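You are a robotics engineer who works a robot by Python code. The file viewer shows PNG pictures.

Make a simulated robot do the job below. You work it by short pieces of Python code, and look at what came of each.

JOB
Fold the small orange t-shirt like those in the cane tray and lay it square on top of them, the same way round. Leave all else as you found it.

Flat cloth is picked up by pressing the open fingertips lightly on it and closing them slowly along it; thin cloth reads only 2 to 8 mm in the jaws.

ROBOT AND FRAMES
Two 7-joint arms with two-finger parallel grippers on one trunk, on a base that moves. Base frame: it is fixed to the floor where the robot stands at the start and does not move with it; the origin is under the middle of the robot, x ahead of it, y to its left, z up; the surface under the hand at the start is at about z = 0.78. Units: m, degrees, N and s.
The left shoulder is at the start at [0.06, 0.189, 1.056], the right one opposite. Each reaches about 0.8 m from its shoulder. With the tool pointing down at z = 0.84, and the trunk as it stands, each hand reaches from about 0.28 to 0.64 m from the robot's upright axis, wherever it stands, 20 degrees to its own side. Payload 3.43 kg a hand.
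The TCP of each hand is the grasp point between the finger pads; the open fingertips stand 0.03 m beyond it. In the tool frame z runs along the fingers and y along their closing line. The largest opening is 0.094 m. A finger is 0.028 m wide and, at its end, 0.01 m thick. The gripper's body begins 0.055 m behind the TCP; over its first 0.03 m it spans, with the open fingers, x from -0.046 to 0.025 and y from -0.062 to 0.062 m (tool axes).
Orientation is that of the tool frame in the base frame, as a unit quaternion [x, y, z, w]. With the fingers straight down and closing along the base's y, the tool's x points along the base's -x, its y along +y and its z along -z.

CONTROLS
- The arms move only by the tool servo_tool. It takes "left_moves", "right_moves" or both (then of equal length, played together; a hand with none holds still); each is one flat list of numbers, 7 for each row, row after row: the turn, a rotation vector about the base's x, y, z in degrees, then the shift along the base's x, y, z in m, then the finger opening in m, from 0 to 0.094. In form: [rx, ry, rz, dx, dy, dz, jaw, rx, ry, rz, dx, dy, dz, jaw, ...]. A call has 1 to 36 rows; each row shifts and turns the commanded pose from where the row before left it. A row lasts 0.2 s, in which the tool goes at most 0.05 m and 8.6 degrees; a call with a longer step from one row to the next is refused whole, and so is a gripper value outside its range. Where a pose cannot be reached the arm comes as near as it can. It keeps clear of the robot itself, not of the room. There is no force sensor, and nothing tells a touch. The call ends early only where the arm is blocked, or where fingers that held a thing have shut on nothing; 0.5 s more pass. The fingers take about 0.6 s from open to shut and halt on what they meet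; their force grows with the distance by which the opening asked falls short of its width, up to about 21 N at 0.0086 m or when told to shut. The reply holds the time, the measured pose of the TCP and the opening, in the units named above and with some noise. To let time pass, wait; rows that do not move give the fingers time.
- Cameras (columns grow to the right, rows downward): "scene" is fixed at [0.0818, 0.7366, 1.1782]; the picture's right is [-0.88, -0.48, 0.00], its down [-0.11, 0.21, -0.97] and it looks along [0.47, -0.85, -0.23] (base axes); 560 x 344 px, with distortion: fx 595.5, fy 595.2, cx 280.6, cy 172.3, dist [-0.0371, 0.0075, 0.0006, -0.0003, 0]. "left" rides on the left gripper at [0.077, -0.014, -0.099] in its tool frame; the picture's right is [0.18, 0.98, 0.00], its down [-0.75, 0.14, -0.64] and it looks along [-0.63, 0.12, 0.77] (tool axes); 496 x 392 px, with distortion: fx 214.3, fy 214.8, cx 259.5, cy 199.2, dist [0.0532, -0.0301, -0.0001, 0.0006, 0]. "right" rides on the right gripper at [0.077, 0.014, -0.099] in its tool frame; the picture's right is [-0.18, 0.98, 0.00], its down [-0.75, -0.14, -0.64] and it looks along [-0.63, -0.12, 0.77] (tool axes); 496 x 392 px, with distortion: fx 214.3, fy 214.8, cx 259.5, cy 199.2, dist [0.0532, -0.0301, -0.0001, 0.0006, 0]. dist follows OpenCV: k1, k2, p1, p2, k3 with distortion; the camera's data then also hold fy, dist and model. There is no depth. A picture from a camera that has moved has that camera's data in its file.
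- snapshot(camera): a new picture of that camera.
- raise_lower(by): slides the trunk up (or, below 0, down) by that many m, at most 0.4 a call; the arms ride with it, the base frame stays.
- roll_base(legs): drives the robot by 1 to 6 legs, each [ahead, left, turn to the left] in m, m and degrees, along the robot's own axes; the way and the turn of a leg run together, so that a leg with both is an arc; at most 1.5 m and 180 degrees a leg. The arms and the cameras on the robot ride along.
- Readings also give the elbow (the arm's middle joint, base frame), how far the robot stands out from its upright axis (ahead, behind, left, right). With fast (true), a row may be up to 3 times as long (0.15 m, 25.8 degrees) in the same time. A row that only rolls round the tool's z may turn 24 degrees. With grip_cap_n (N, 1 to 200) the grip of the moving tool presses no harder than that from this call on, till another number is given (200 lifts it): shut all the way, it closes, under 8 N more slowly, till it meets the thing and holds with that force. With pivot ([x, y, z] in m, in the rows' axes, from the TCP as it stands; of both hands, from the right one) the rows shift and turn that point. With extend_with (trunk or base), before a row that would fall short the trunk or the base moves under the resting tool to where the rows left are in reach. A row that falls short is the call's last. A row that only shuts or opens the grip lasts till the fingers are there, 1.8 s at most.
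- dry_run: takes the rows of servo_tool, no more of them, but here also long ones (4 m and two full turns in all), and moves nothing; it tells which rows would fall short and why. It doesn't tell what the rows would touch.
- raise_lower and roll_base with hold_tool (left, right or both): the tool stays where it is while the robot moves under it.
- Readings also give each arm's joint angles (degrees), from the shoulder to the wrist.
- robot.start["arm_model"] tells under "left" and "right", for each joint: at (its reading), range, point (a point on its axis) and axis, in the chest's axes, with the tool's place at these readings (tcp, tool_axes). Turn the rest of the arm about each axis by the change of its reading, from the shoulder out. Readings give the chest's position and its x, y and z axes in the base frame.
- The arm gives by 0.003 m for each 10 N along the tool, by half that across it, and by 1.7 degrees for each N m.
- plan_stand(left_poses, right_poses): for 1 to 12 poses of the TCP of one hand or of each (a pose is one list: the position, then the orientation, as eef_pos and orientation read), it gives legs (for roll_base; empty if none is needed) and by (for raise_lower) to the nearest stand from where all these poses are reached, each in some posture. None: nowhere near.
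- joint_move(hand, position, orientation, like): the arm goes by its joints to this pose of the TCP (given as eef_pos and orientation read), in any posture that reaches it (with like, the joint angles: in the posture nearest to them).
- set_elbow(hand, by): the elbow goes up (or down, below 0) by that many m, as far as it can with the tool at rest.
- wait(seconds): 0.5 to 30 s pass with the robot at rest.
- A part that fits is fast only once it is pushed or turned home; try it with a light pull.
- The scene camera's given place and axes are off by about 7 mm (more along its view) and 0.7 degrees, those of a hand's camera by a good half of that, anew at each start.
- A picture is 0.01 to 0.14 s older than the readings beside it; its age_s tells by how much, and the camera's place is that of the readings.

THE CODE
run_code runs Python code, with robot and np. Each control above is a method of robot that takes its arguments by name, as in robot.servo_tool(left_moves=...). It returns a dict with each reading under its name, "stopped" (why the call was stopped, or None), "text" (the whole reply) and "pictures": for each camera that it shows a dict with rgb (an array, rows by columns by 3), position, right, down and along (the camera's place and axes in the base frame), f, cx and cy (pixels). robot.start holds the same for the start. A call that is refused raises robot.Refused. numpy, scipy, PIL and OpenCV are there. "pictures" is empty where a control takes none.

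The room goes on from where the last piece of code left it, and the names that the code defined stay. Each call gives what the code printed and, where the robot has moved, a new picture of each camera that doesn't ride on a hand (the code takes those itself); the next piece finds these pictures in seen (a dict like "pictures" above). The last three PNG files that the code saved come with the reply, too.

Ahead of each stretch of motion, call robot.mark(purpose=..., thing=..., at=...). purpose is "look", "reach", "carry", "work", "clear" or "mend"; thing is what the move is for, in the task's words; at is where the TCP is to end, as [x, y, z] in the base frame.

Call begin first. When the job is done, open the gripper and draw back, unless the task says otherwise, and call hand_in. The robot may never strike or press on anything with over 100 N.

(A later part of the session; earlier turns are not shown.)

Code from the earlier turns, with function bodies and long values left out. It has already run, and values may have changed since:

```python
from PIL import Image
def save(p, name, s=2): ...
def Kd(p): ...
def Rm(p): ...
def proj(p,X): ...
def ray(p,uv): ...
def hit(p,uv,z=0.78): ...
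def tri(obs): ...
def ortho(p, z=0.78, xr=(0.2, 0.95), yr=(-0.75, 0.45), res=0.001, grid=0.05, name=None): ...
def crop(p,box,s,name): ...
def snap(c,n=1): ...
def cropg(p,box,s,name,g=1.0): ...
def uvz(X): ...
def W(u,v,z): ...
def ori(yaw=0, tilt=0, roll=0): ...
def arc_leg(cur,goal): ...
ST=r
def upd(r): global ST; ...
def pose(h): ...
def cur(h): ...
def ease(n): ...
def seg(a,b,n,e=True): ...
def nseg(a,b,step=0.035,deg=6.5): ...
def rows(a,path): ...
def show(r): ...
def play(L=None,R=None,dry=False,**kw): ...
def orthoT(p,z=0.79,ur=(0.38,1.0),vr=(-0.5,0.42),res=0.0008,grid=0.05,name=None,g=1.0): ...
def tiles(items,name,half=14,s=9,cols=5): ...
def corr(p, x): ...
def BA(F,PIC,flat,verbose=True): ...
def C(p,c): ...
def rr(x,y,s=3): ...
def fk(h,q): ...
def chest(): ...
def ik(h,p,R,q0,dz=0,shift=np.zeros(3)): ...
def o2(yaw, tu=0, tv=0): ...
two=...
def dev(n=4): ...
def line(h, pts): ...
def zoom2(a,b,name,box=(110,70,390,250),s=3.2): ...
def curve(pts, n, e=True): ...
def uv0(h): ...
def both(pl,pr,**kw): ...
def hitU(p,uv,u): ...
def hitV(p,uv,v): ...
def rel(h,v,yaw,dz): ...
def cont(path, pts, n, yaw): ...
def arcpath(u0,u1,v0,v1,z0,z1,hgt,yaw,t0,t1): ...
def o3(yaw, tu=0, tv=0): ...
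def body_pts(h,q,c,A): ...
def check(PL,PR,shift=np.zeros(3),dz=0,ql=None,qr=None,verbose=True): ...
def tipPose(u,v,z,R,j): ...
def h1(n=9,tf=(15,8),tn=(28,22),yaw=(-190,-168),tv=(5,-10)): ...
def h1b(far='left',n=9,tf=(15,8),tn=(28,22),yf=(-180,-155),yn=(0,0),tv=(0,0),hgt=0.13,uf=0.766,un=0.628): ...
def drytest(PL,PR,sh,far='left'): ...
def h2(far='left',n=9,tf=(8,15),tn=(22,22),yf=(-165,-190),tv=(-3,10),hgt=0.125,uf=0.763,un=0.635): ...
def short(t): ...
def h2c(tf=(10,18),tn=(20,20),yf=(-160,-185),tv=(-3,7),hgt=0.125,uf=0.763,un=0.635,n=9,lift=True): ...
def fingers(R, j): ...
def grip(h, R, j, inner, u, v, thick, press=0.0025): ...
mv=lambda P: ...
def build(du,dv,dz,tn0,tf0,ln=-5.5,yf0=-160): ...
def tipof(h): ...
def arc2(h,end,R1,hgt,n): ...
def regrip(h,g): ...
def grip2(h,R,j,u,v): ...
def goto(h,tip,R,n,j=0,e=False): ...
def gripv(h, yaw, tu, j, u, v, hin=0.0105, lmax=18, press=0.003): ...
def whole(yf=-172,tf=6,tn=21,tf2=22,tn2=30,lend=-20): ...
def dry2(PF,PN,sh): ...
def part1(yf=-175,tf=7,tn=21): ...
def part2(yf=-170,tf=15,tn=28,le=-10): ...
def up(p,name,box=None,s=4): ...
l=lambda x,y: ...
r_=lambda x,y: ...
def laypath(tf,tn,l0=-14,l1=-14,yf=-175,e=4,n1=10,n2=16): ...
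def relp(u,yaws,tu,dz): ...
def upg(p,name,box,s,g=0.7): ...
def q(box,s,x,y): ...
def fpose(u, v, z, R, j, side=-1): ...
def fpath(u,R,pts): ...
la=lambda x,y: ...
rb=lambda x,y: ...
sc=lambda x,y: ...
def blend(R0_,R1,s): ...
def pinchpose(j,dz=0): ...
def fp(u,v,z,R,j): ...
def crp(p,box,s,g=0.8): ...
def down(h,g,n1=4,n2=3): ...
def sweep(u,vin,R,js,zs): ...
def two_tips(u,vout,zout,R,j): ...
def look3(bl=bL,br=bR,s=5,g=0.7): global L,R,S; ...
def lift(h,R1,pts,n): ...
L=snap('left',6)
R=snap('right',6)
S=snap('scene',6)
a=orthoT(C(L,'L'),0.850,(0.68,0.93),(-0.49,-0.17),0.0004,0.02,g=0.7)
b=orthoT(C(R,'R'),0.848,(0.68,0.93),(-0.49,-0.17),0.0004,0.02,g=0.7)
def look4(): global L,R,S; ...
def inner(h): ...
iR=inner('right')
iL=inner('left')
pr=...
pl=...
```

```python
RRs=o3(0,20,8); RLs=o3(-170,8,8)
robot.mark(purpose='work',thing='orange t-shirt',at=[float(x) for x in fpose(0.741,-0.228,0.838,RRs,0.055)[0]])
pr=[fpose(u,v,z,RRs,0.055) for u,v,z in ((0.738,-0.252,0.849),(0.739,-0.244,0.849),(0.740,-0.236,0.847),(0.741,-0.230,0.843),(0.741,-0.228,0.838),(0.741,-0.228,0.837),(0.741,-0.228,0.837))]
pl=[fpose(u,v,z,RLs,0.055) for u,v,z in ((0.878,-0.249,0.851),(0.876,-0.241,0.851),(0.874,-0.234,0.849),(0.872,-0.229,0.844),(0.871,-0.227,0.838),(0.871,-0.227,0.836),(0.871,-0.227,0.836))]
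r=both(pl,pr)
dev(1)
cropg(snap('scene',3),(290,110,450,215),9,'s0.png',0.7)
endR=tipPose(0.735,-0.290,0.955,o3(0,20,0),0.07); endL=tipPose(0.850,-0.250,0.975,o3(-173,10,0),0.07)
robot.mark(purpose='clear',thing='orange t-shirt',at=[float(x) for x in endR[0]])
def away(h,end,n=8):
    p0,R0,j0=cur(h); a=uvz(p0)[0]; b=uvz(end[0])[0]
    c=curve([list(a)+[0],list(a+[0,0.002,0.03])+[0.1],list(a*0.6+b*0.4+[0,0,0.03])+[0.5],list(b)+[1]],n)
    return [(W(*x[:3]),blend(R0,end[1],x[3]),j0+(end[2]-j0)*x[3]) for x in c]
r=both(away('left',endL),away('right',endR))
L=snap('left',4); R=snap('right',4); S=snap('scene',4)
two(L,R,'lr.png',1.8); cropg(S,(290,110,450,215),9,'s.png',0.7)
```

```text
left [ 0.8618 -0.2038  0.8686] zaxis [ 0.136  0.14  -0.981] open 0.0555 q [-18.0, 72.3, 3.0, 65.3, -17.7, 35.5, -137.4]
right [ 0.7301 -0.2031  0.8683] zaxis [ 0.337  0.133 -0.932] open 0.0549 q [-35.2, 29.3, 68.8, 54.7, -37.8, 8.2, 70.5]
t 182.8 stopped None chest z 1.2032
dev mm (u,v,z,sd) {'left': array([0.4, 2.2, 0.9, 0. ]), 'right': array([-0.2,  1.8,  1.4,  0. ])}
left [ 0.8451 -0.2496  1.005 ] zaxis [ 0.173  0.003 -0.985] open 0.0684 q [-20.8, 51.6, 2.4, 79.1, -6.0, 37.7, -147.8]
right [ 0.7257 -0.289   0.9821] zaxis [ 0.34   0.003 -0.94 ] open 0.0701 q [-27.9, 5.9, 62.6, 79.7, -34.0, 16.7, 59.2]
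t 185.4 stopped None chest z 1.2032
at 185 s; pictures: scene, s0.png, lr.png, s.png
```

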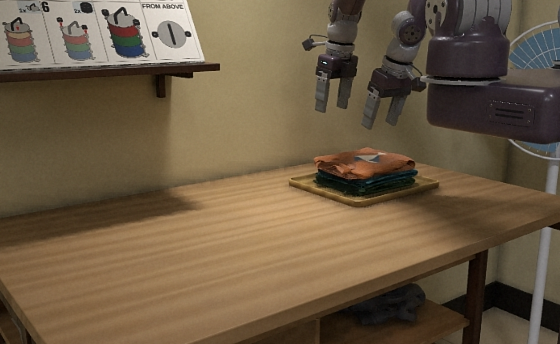

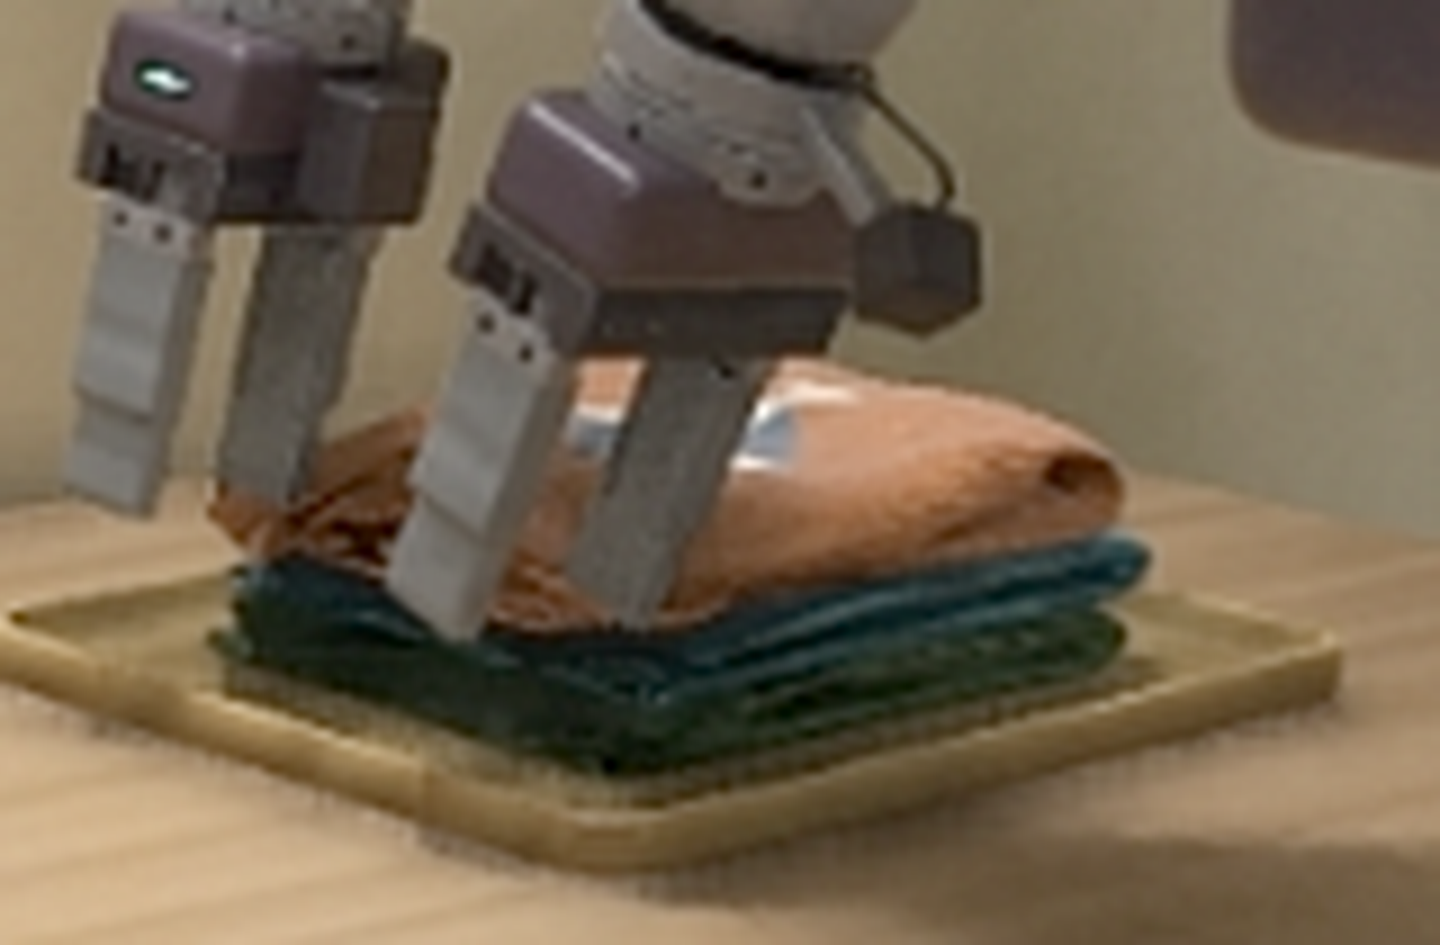

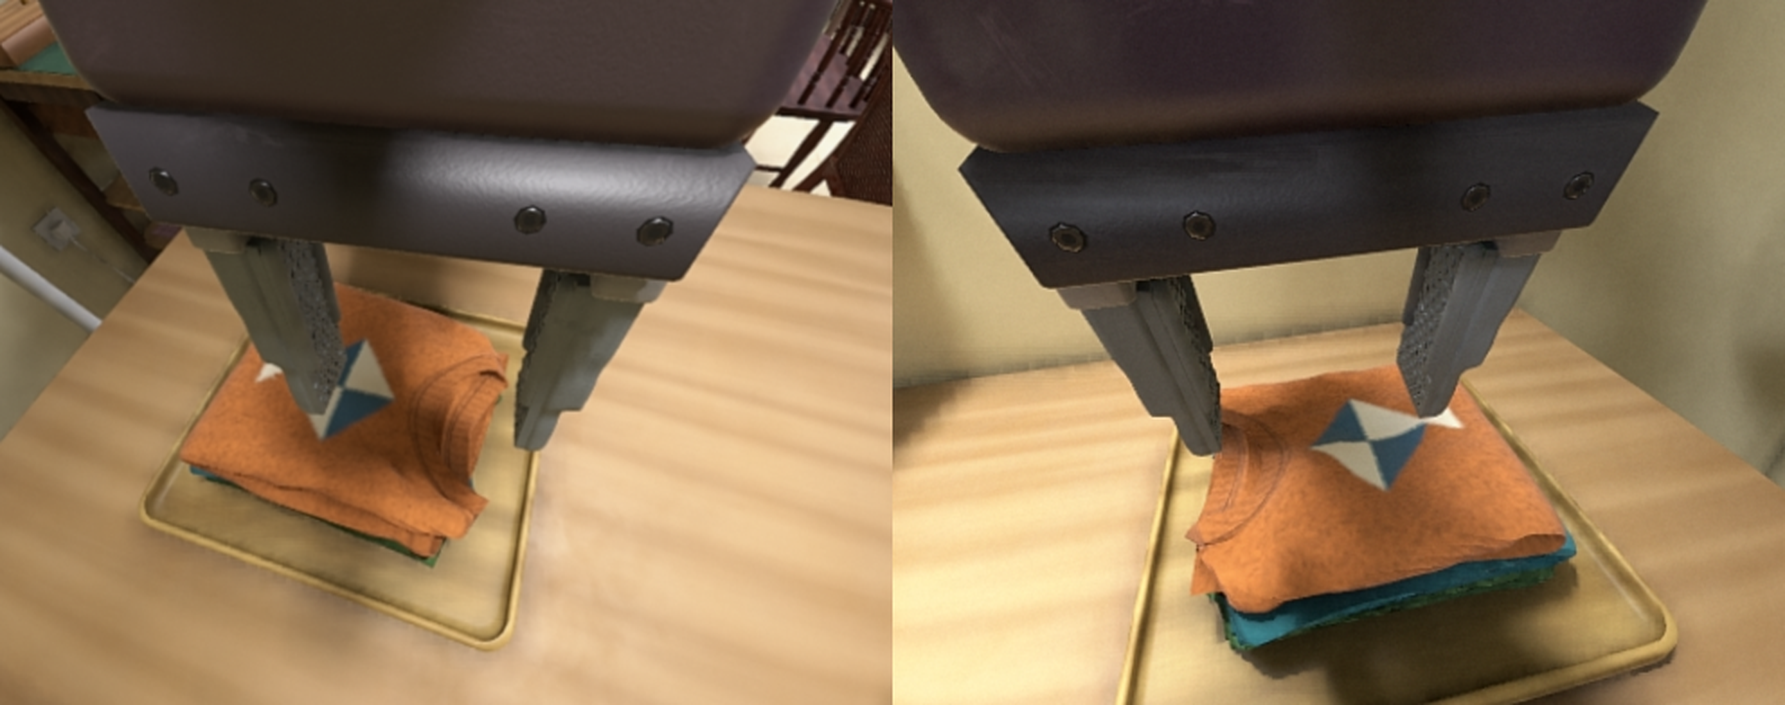

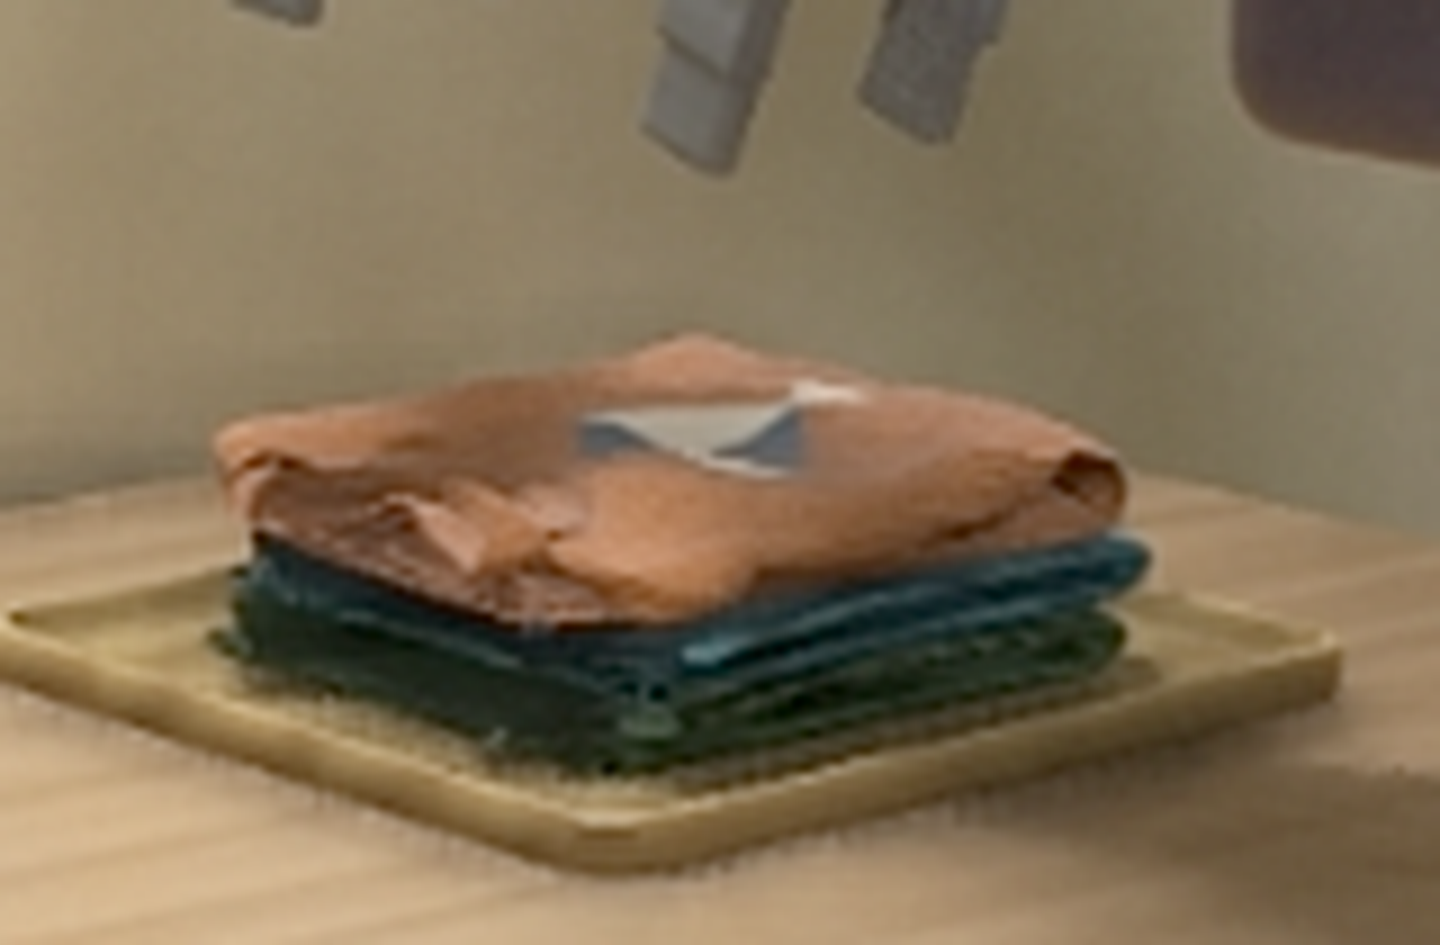

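```python
L=snap('left',8); R=snap('right',8); S=snap('scene',8)
bL2=(85,145,295,330); bR2=(150,190,390,375)
Image.fromarray(np.hstack([np.array(crp(L,bL2,4,0.7)),np.array(crp(R,bR2,4,0.7))])).save('z.png')
a=orthoT(C(L,'L'),0.850,(0.68,0.93),(-0.49,-0.17),0.0004,0.02,g=0.7)
b=orthoT(C(R,'R'),0.848,(0.68,0.93),(-0.49,-0.17),0.0004,0.02,g=0.7)
Image.fromarray(np.hstack([a,b])).save('o.png')
```

```text
at 185 s; pictures: z.png, o.png
```

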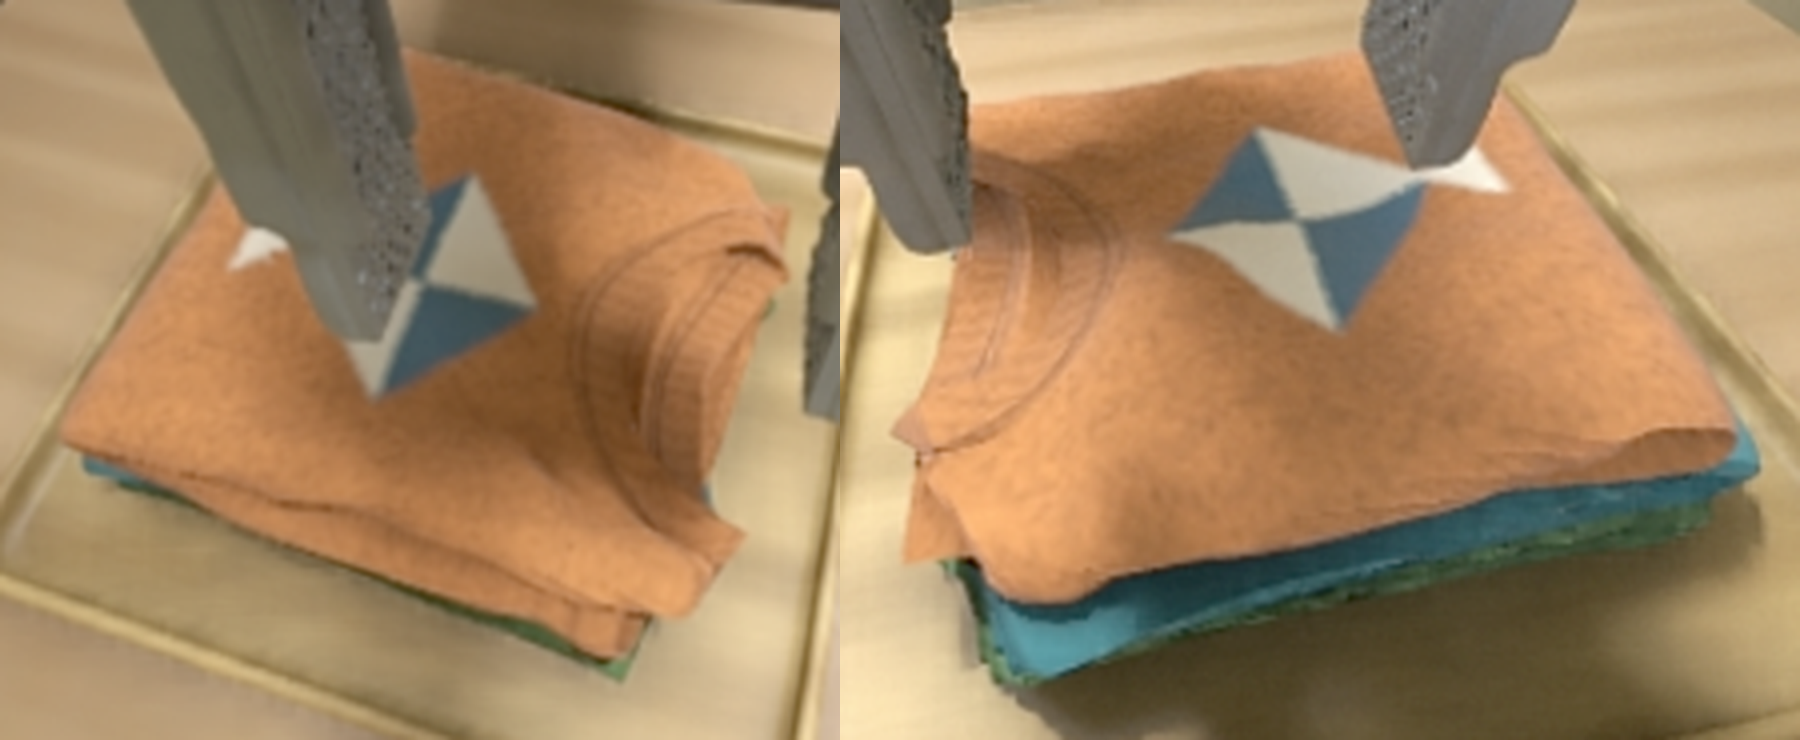

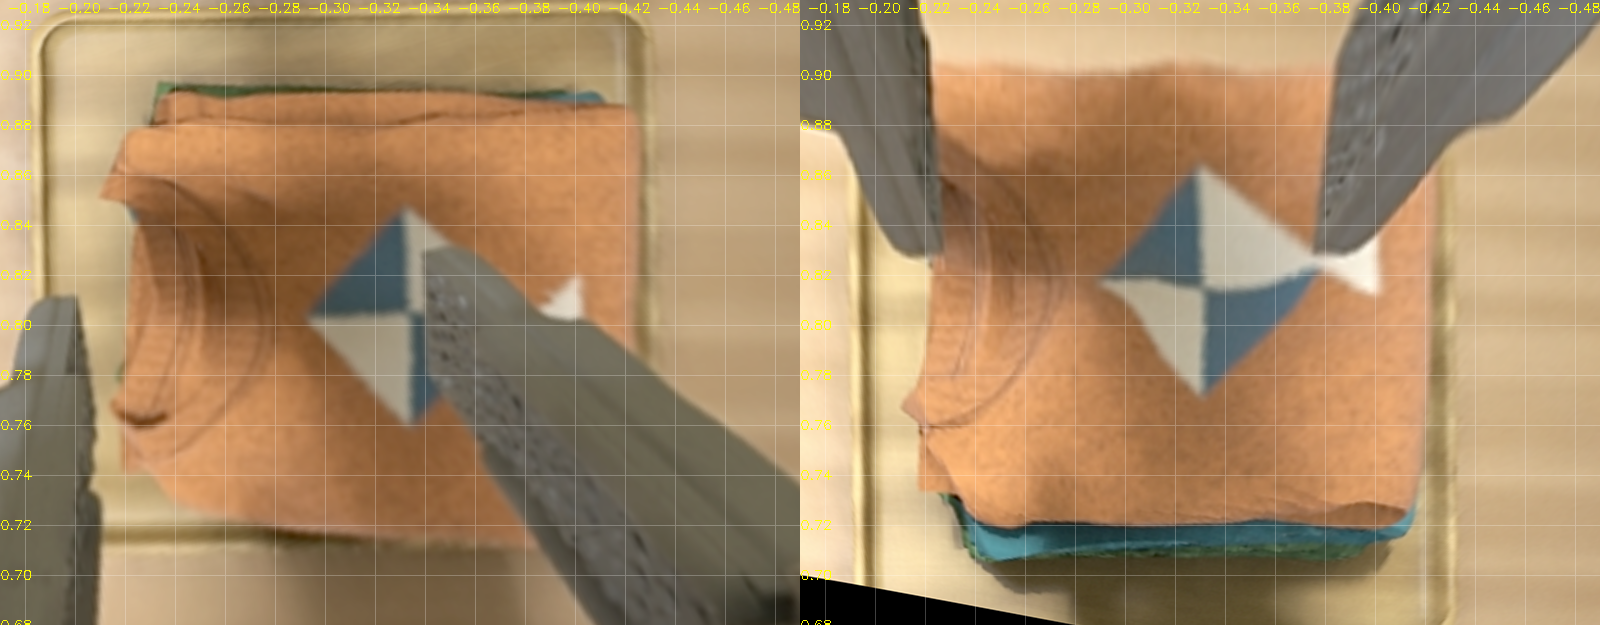

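```python
cl,cr,cs=C(L,'L'),C(R,'R'),C(S,'S')
P={'kite centre':((415,283),(1297,218)),'kite near':((472,175),(1341,333)),'kite far':((375,400),(1256,128)),'kite top':((538,305),(1166,237)),
   'near neck':((787,278),(892,432)),'tail far':((228,268),(1475,146)),'near hem corner':((790,208),(903,560))}
for k,(a,b) in P.items():
    X,e=tri([(cl,q(bL2,4,*a)),(cr,q(bR2,4,b[0]-840,b[1]))]); print(k,uvz(X),e)
def sp(x,y): return (290+(x+.5)/9-.5,110+(y+.5)/9-.5)
for k,o in {'far neck':[(cl,q(bL2,4,745,535)),(cs,sp(235,470))],'far fold corner':[(cl,q(bL2,4,62,435)),(cs,sp(695,338))],
            'near fold top':[(cr,q(bR2,4,1690-840,428)),(cs,sp(1085,455))],'near fold end':[(cr,q(bR2,4,1736-840,440)),(cs,sp(1126,495))],
            'teal near fold end':[(cr,q(bR2,4,1760-840,462)),(cs,sp(1152,555))],'far shoulder':[(cl,q(bL2,4,690,612)),(cs,sp(218,432))]}.items():
    X,e=tri(o); print(k,uvz(X),e)
cropg(S,(300,135,430,205),12,'s.png',0.65)
```

```text
kite centre [[ 0.809 -0.331  0.856]] [array([-1.5, -0.5]), array([-1.5,  0.8])]
kite near [[ 0.764 -0.33   0.857]] [array([-0.7, -0.2]), array([-0.9,  0.5])]
kite far [[ 0.849 -0.327  0.86 ]] [array([-0.5, -0.1]), array([-0.4,  0.2])]
kite top [[ 0.805 -0.289  0.86 ]] [array([-0.6, -0.1]), array([-0.7,  0.3])]
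near neck [[ 0.767 -0.213  0.848]] [array([-1.3,  0. ]), array([-1.8,  0.6])]
tail far [[ 0.823 -0.394  0.86 ]] [array([-0.5, -0.2]), array([-0.5,  0.3])]
near hem corner [[ 0.737 -0.218  0.844]] [array([-1.,  0.]), array([-1.5,  0.6])]
far neck [[ 0.854 -0.208  0.856]] [array([-1.3, -2. ]), array([ 1., -0.])]
far fold corner [[ 0.887 -0.412  0.864]] [array([-0.1, -0.2]), array([ 0.1, -0. ])]
near fold top [[ 0.722 -0.396  0.859]] [array([-0.1, -0. ]), array([-0.,  0.])]
near fold end [[ 0.724 -0.414  0.845]] [array([-1.6, -0.8]), array([-0.6,  0. ])]
teal near fold end [[ 0.728 -0.43   0.825]] [array([-2.3, -1.1]), array([-0.8,  0. ])]
far shoulder [[ 0.877 -0.219  0.861]] [array([-0.5, -0.8]), array([0.3, 0. ])]
at 185 s; pictures: s.png
```

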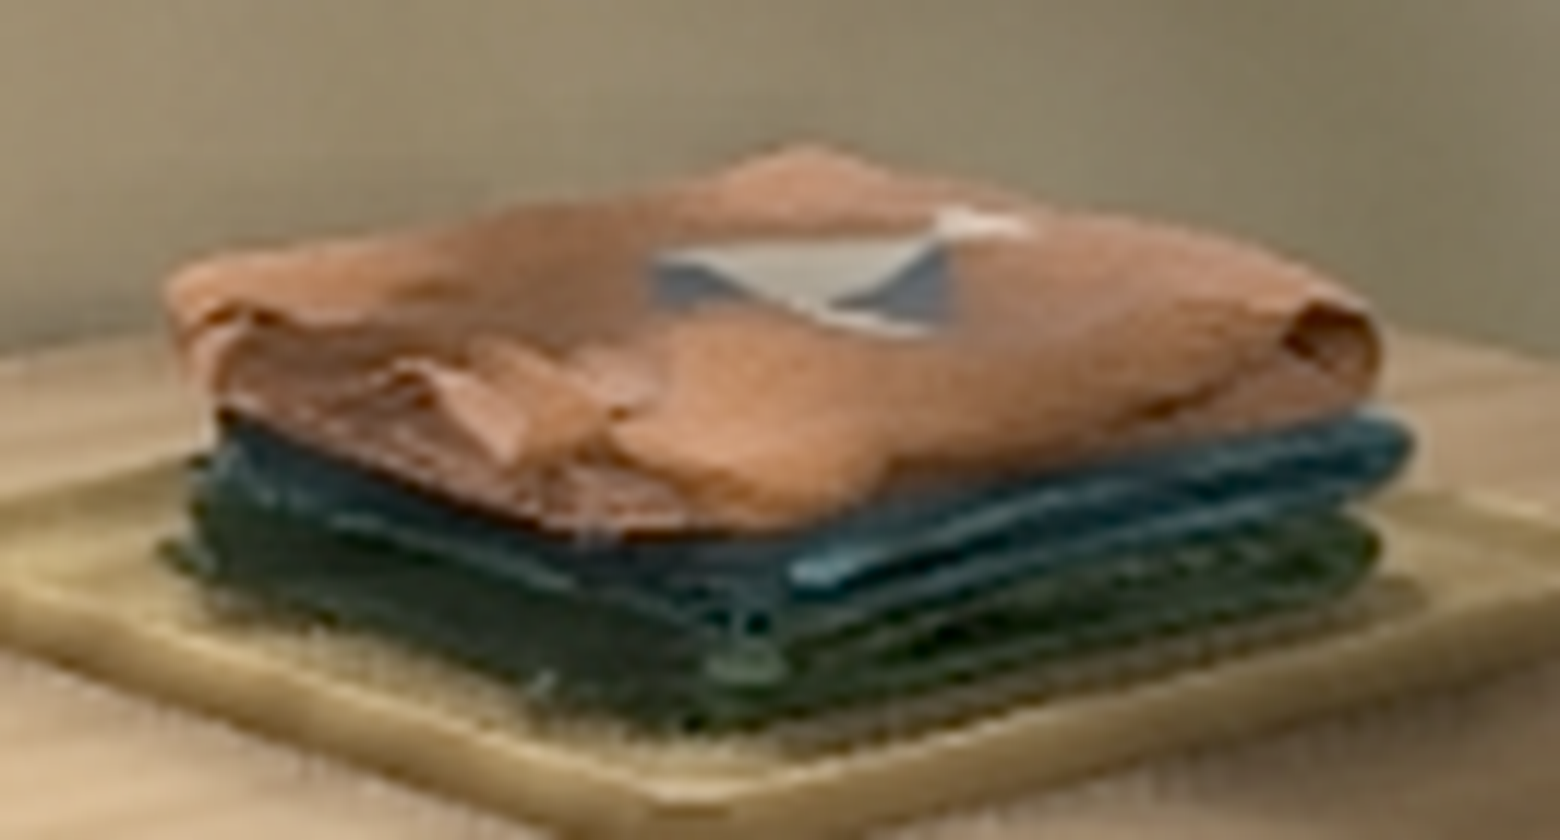

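```python
for k in ST:
    if 'elbow' in k: print(k,ST[k], uvz(np.array(ST[k])) if np.size(ST[k])==3 else '')
d=ray(cs,(549,300))[0]; 
for z in (0.0,0.15,0.3):
    t=(z-cs['position'][2])/d[2]; print('fan pole if at z',z,uvz(cs['position']+t*d))
endL=tipPose(0.725,-0.120,1.000,o3(-165,10,0),0.07); endR=tipPose(0.670,-0.350,0.995,o3(0,20,0),0.07)
pl=seg(cur('left'),endL,8); pr=seg(cur('right'),endR,8)
print(robot.dry_run(left_moves=rows(cur('left'),pl),right_moves=rows(cur('right'),pr))['text'])
im=Image.fromarray(S['rgb']); im.resize((1680,1032),Image.LANCZOS).save('s.png')
```

```text
left_elbow [0.4781, -0.4011, 1.367] [[ 0.6   -0.172  1.367]]
right_elbow [0.308, -0.5421, 1.3869] [[ 0.502 -0.37   1.387]]
fan pole if at z 0.0 [[ 0.993 -1.698  0.   ]]
fan pole if at z 0.15 [[ 0.837 -1.391  0.15 ]]
fan pole if at z 0.3 [[ 0.682 -1.083  0.3  ]]
every row is in reach
at 185 s; pictures: scene, s.png
```

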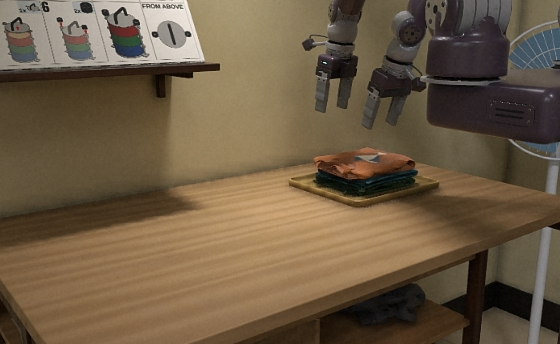

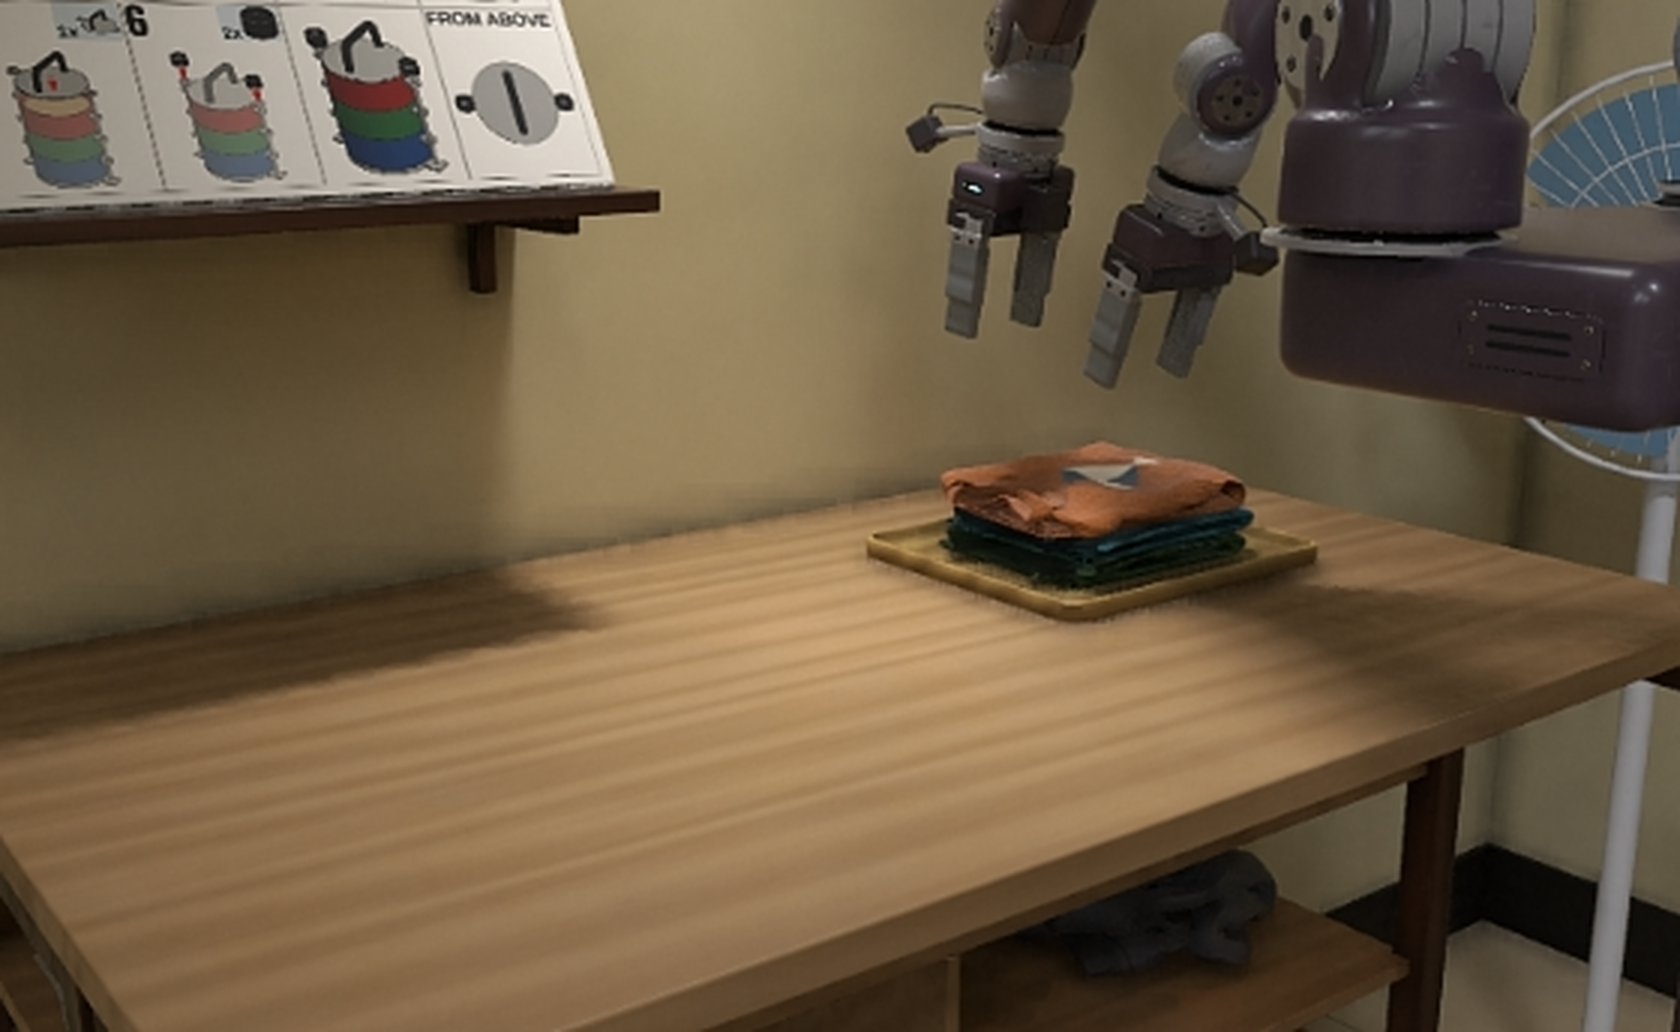

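```python
S_before=S
robot.mark(purpose='clear',thing='orange t-shirt',at=[float(x) for x in endR[0]])
r=both(pl,pr,grip_cap_n=200)
L=snap('left',4); R=snap('right',4); S=snap('scene',6)
two(L,R,'lr.png',1.8); cropg(S,(290,110,450,215),9,'s.png',0.7)
print(np.abs(S['rgb'][148:200,312:420].astype(float)/S['rgb'][148:200,312:420].mean()-S_before['rgb'][148:200,312:420]/S_before['rgb'][148:200,312:420].mean()).mean())
```

```text
left [ 0.7198 -0.1195  1.0296] zaxis [ 0.173  0.002 -0.985] open 0.0684 q [-7.6, 22.5, 16.8, 113.9, -4.7, 16.9, -153.2]
right [ 0.6601 -0.349   1.0225] zaxis [ 0.343 -0.001 -0.939] open 0.0701 q [-23.1, -12.1, 62.0, 103.1, -42.8, 11.4, 63.9]
t 187.6 stopped None chest z 1.21
0.19967836661736804
at 188 s; pictures: scene, lr.png, s.png
```

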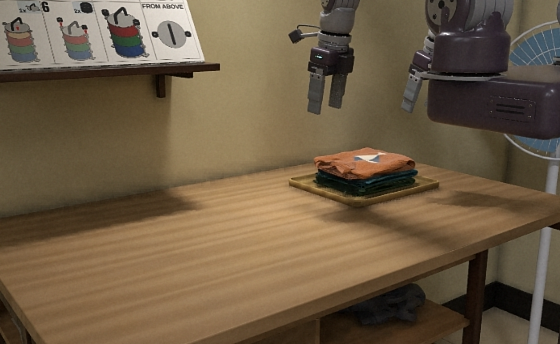

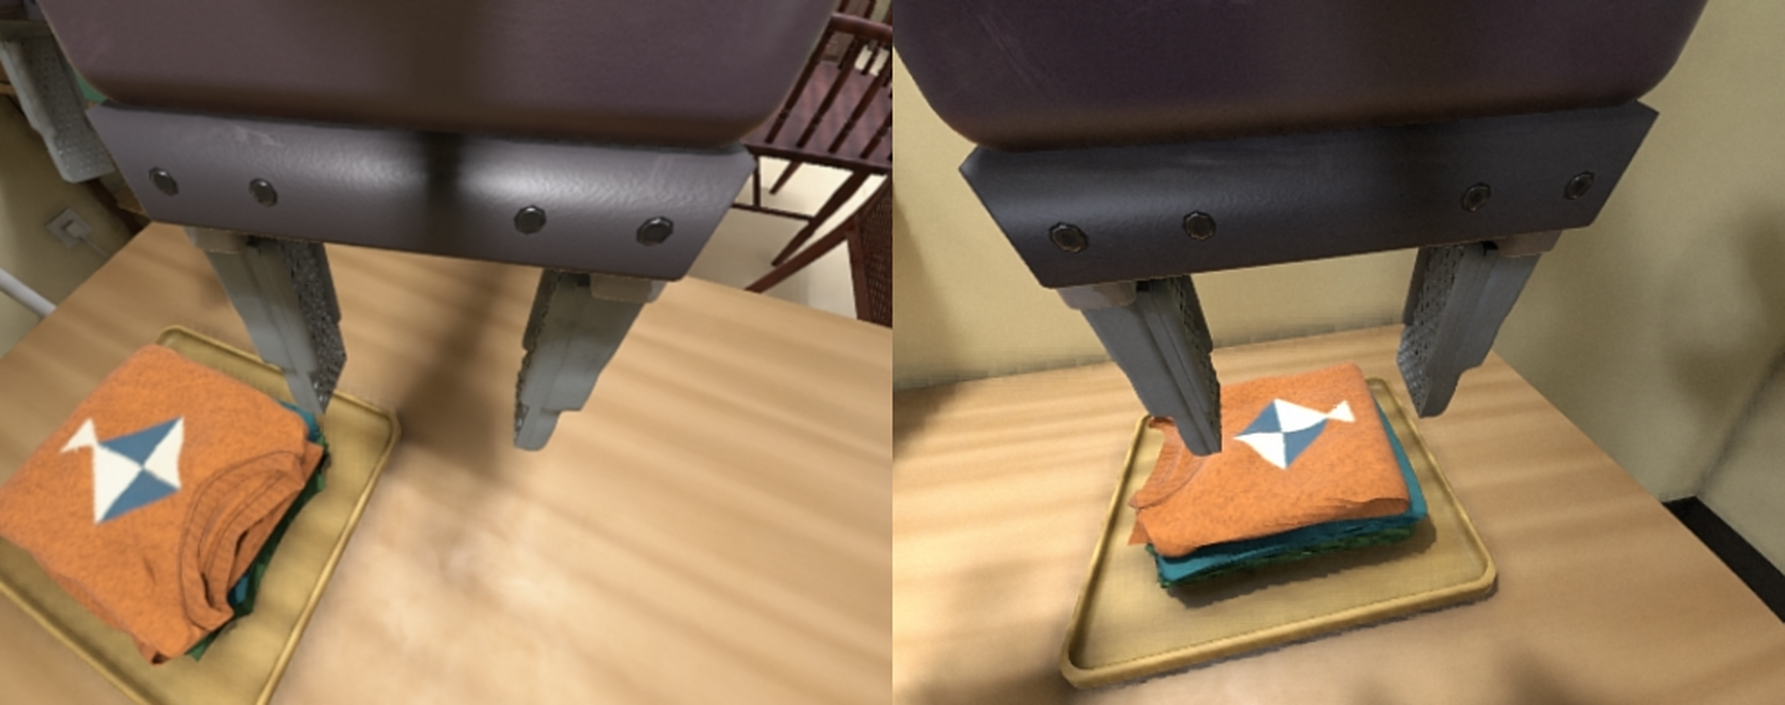

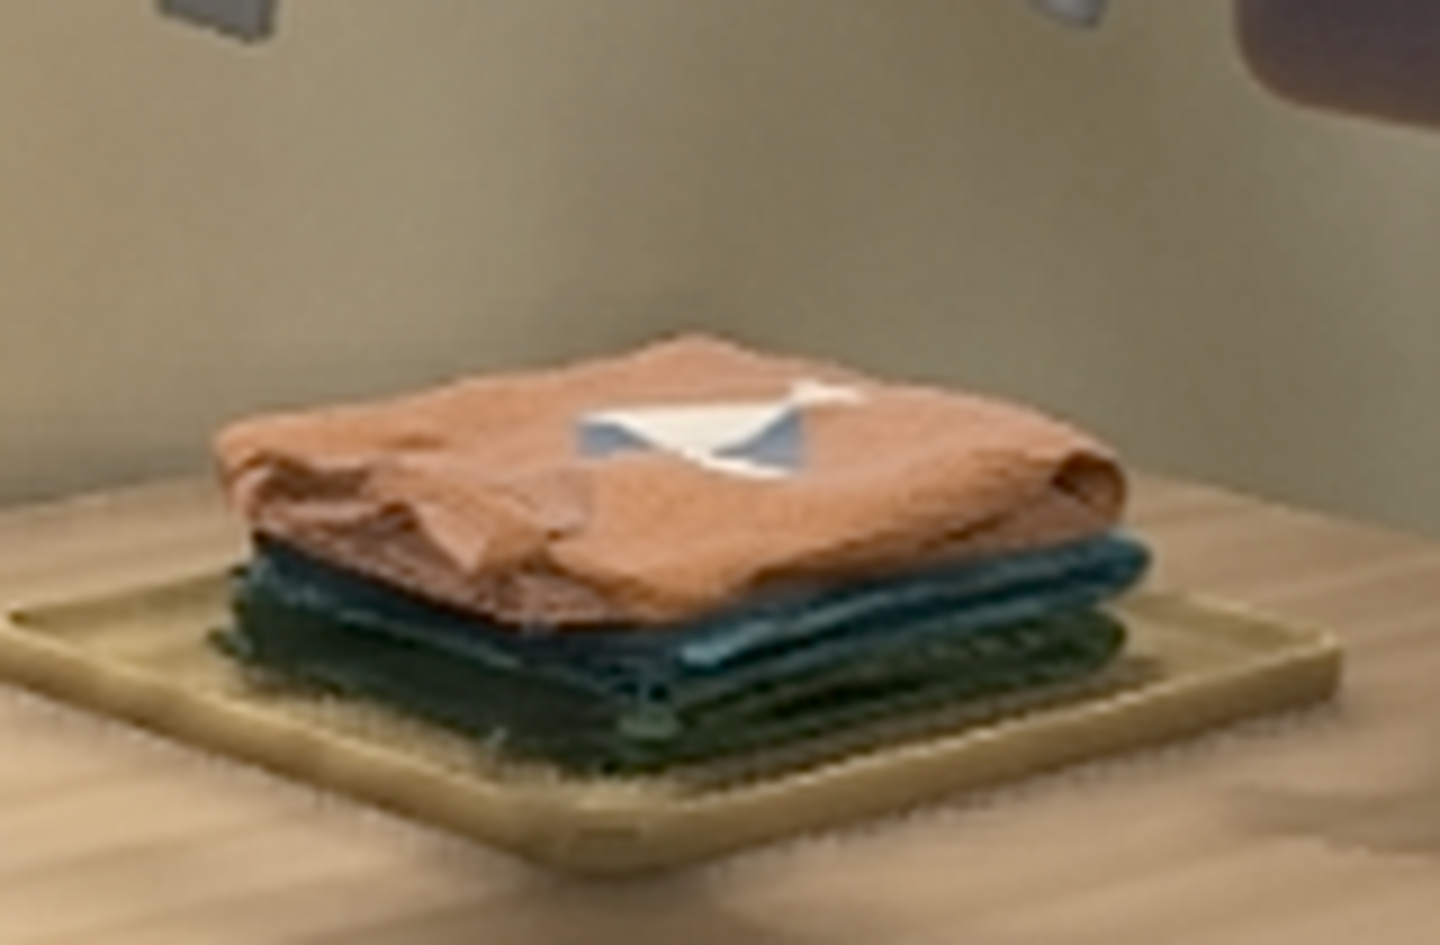

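```python
R=snap('right',8); L=snap('left',8)
print(uvz(R['position']),uvz(L['position']))
a=orthoT(C(R,'R'),0.848,(0.68,0.93),(-0.49,-0.17),0.0004,0.02,g=0.7)
b=orthoT(C(R,'R'),0.824,(0.68,0.93),(-0.49,-0.17),0.0004,0.02,g=0.7)
Image.fromarray(np.hstack([a,b])).save('o.png')
```

```text
[[ 0.553 -0.336  1.09 ]] [[ 0.772 -0.084  1.14 ]]
at 188 s; pictures: o.png
```

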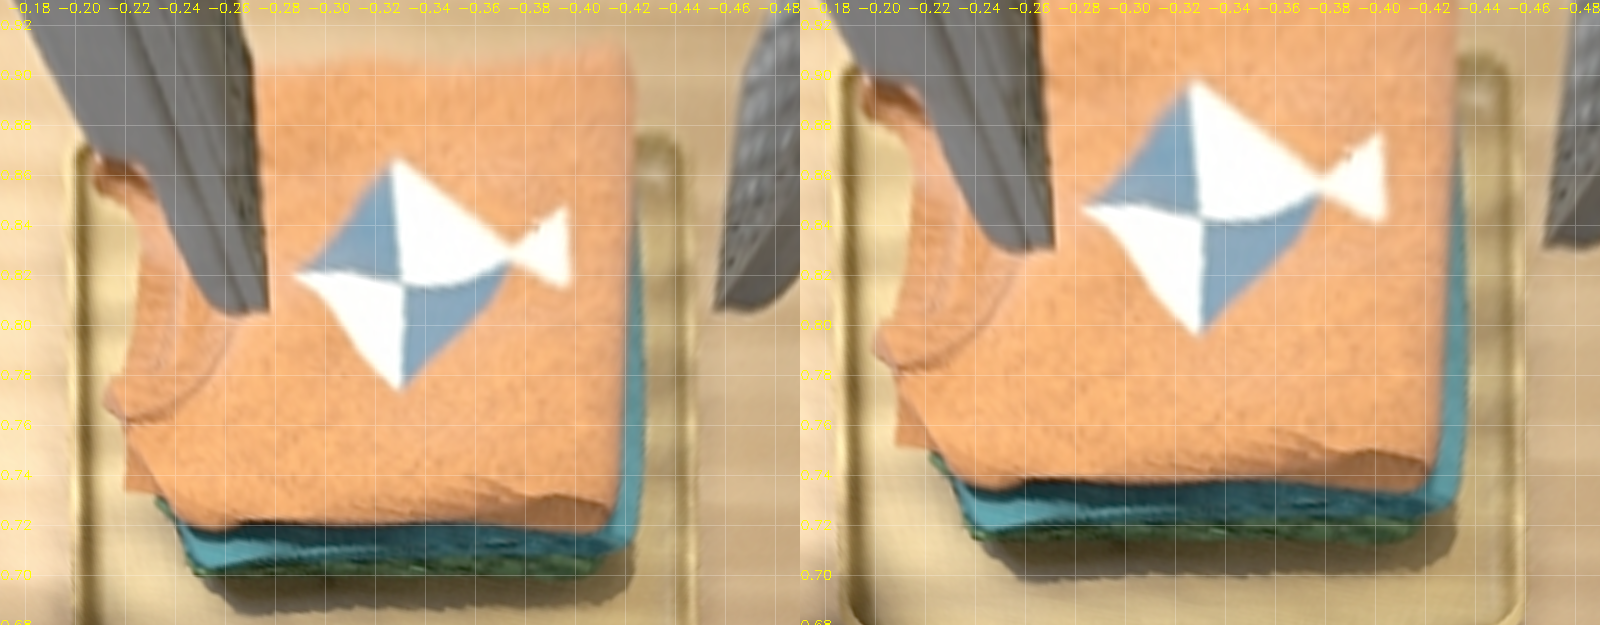

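Request:
hand_in()

```text
Handed in.
```

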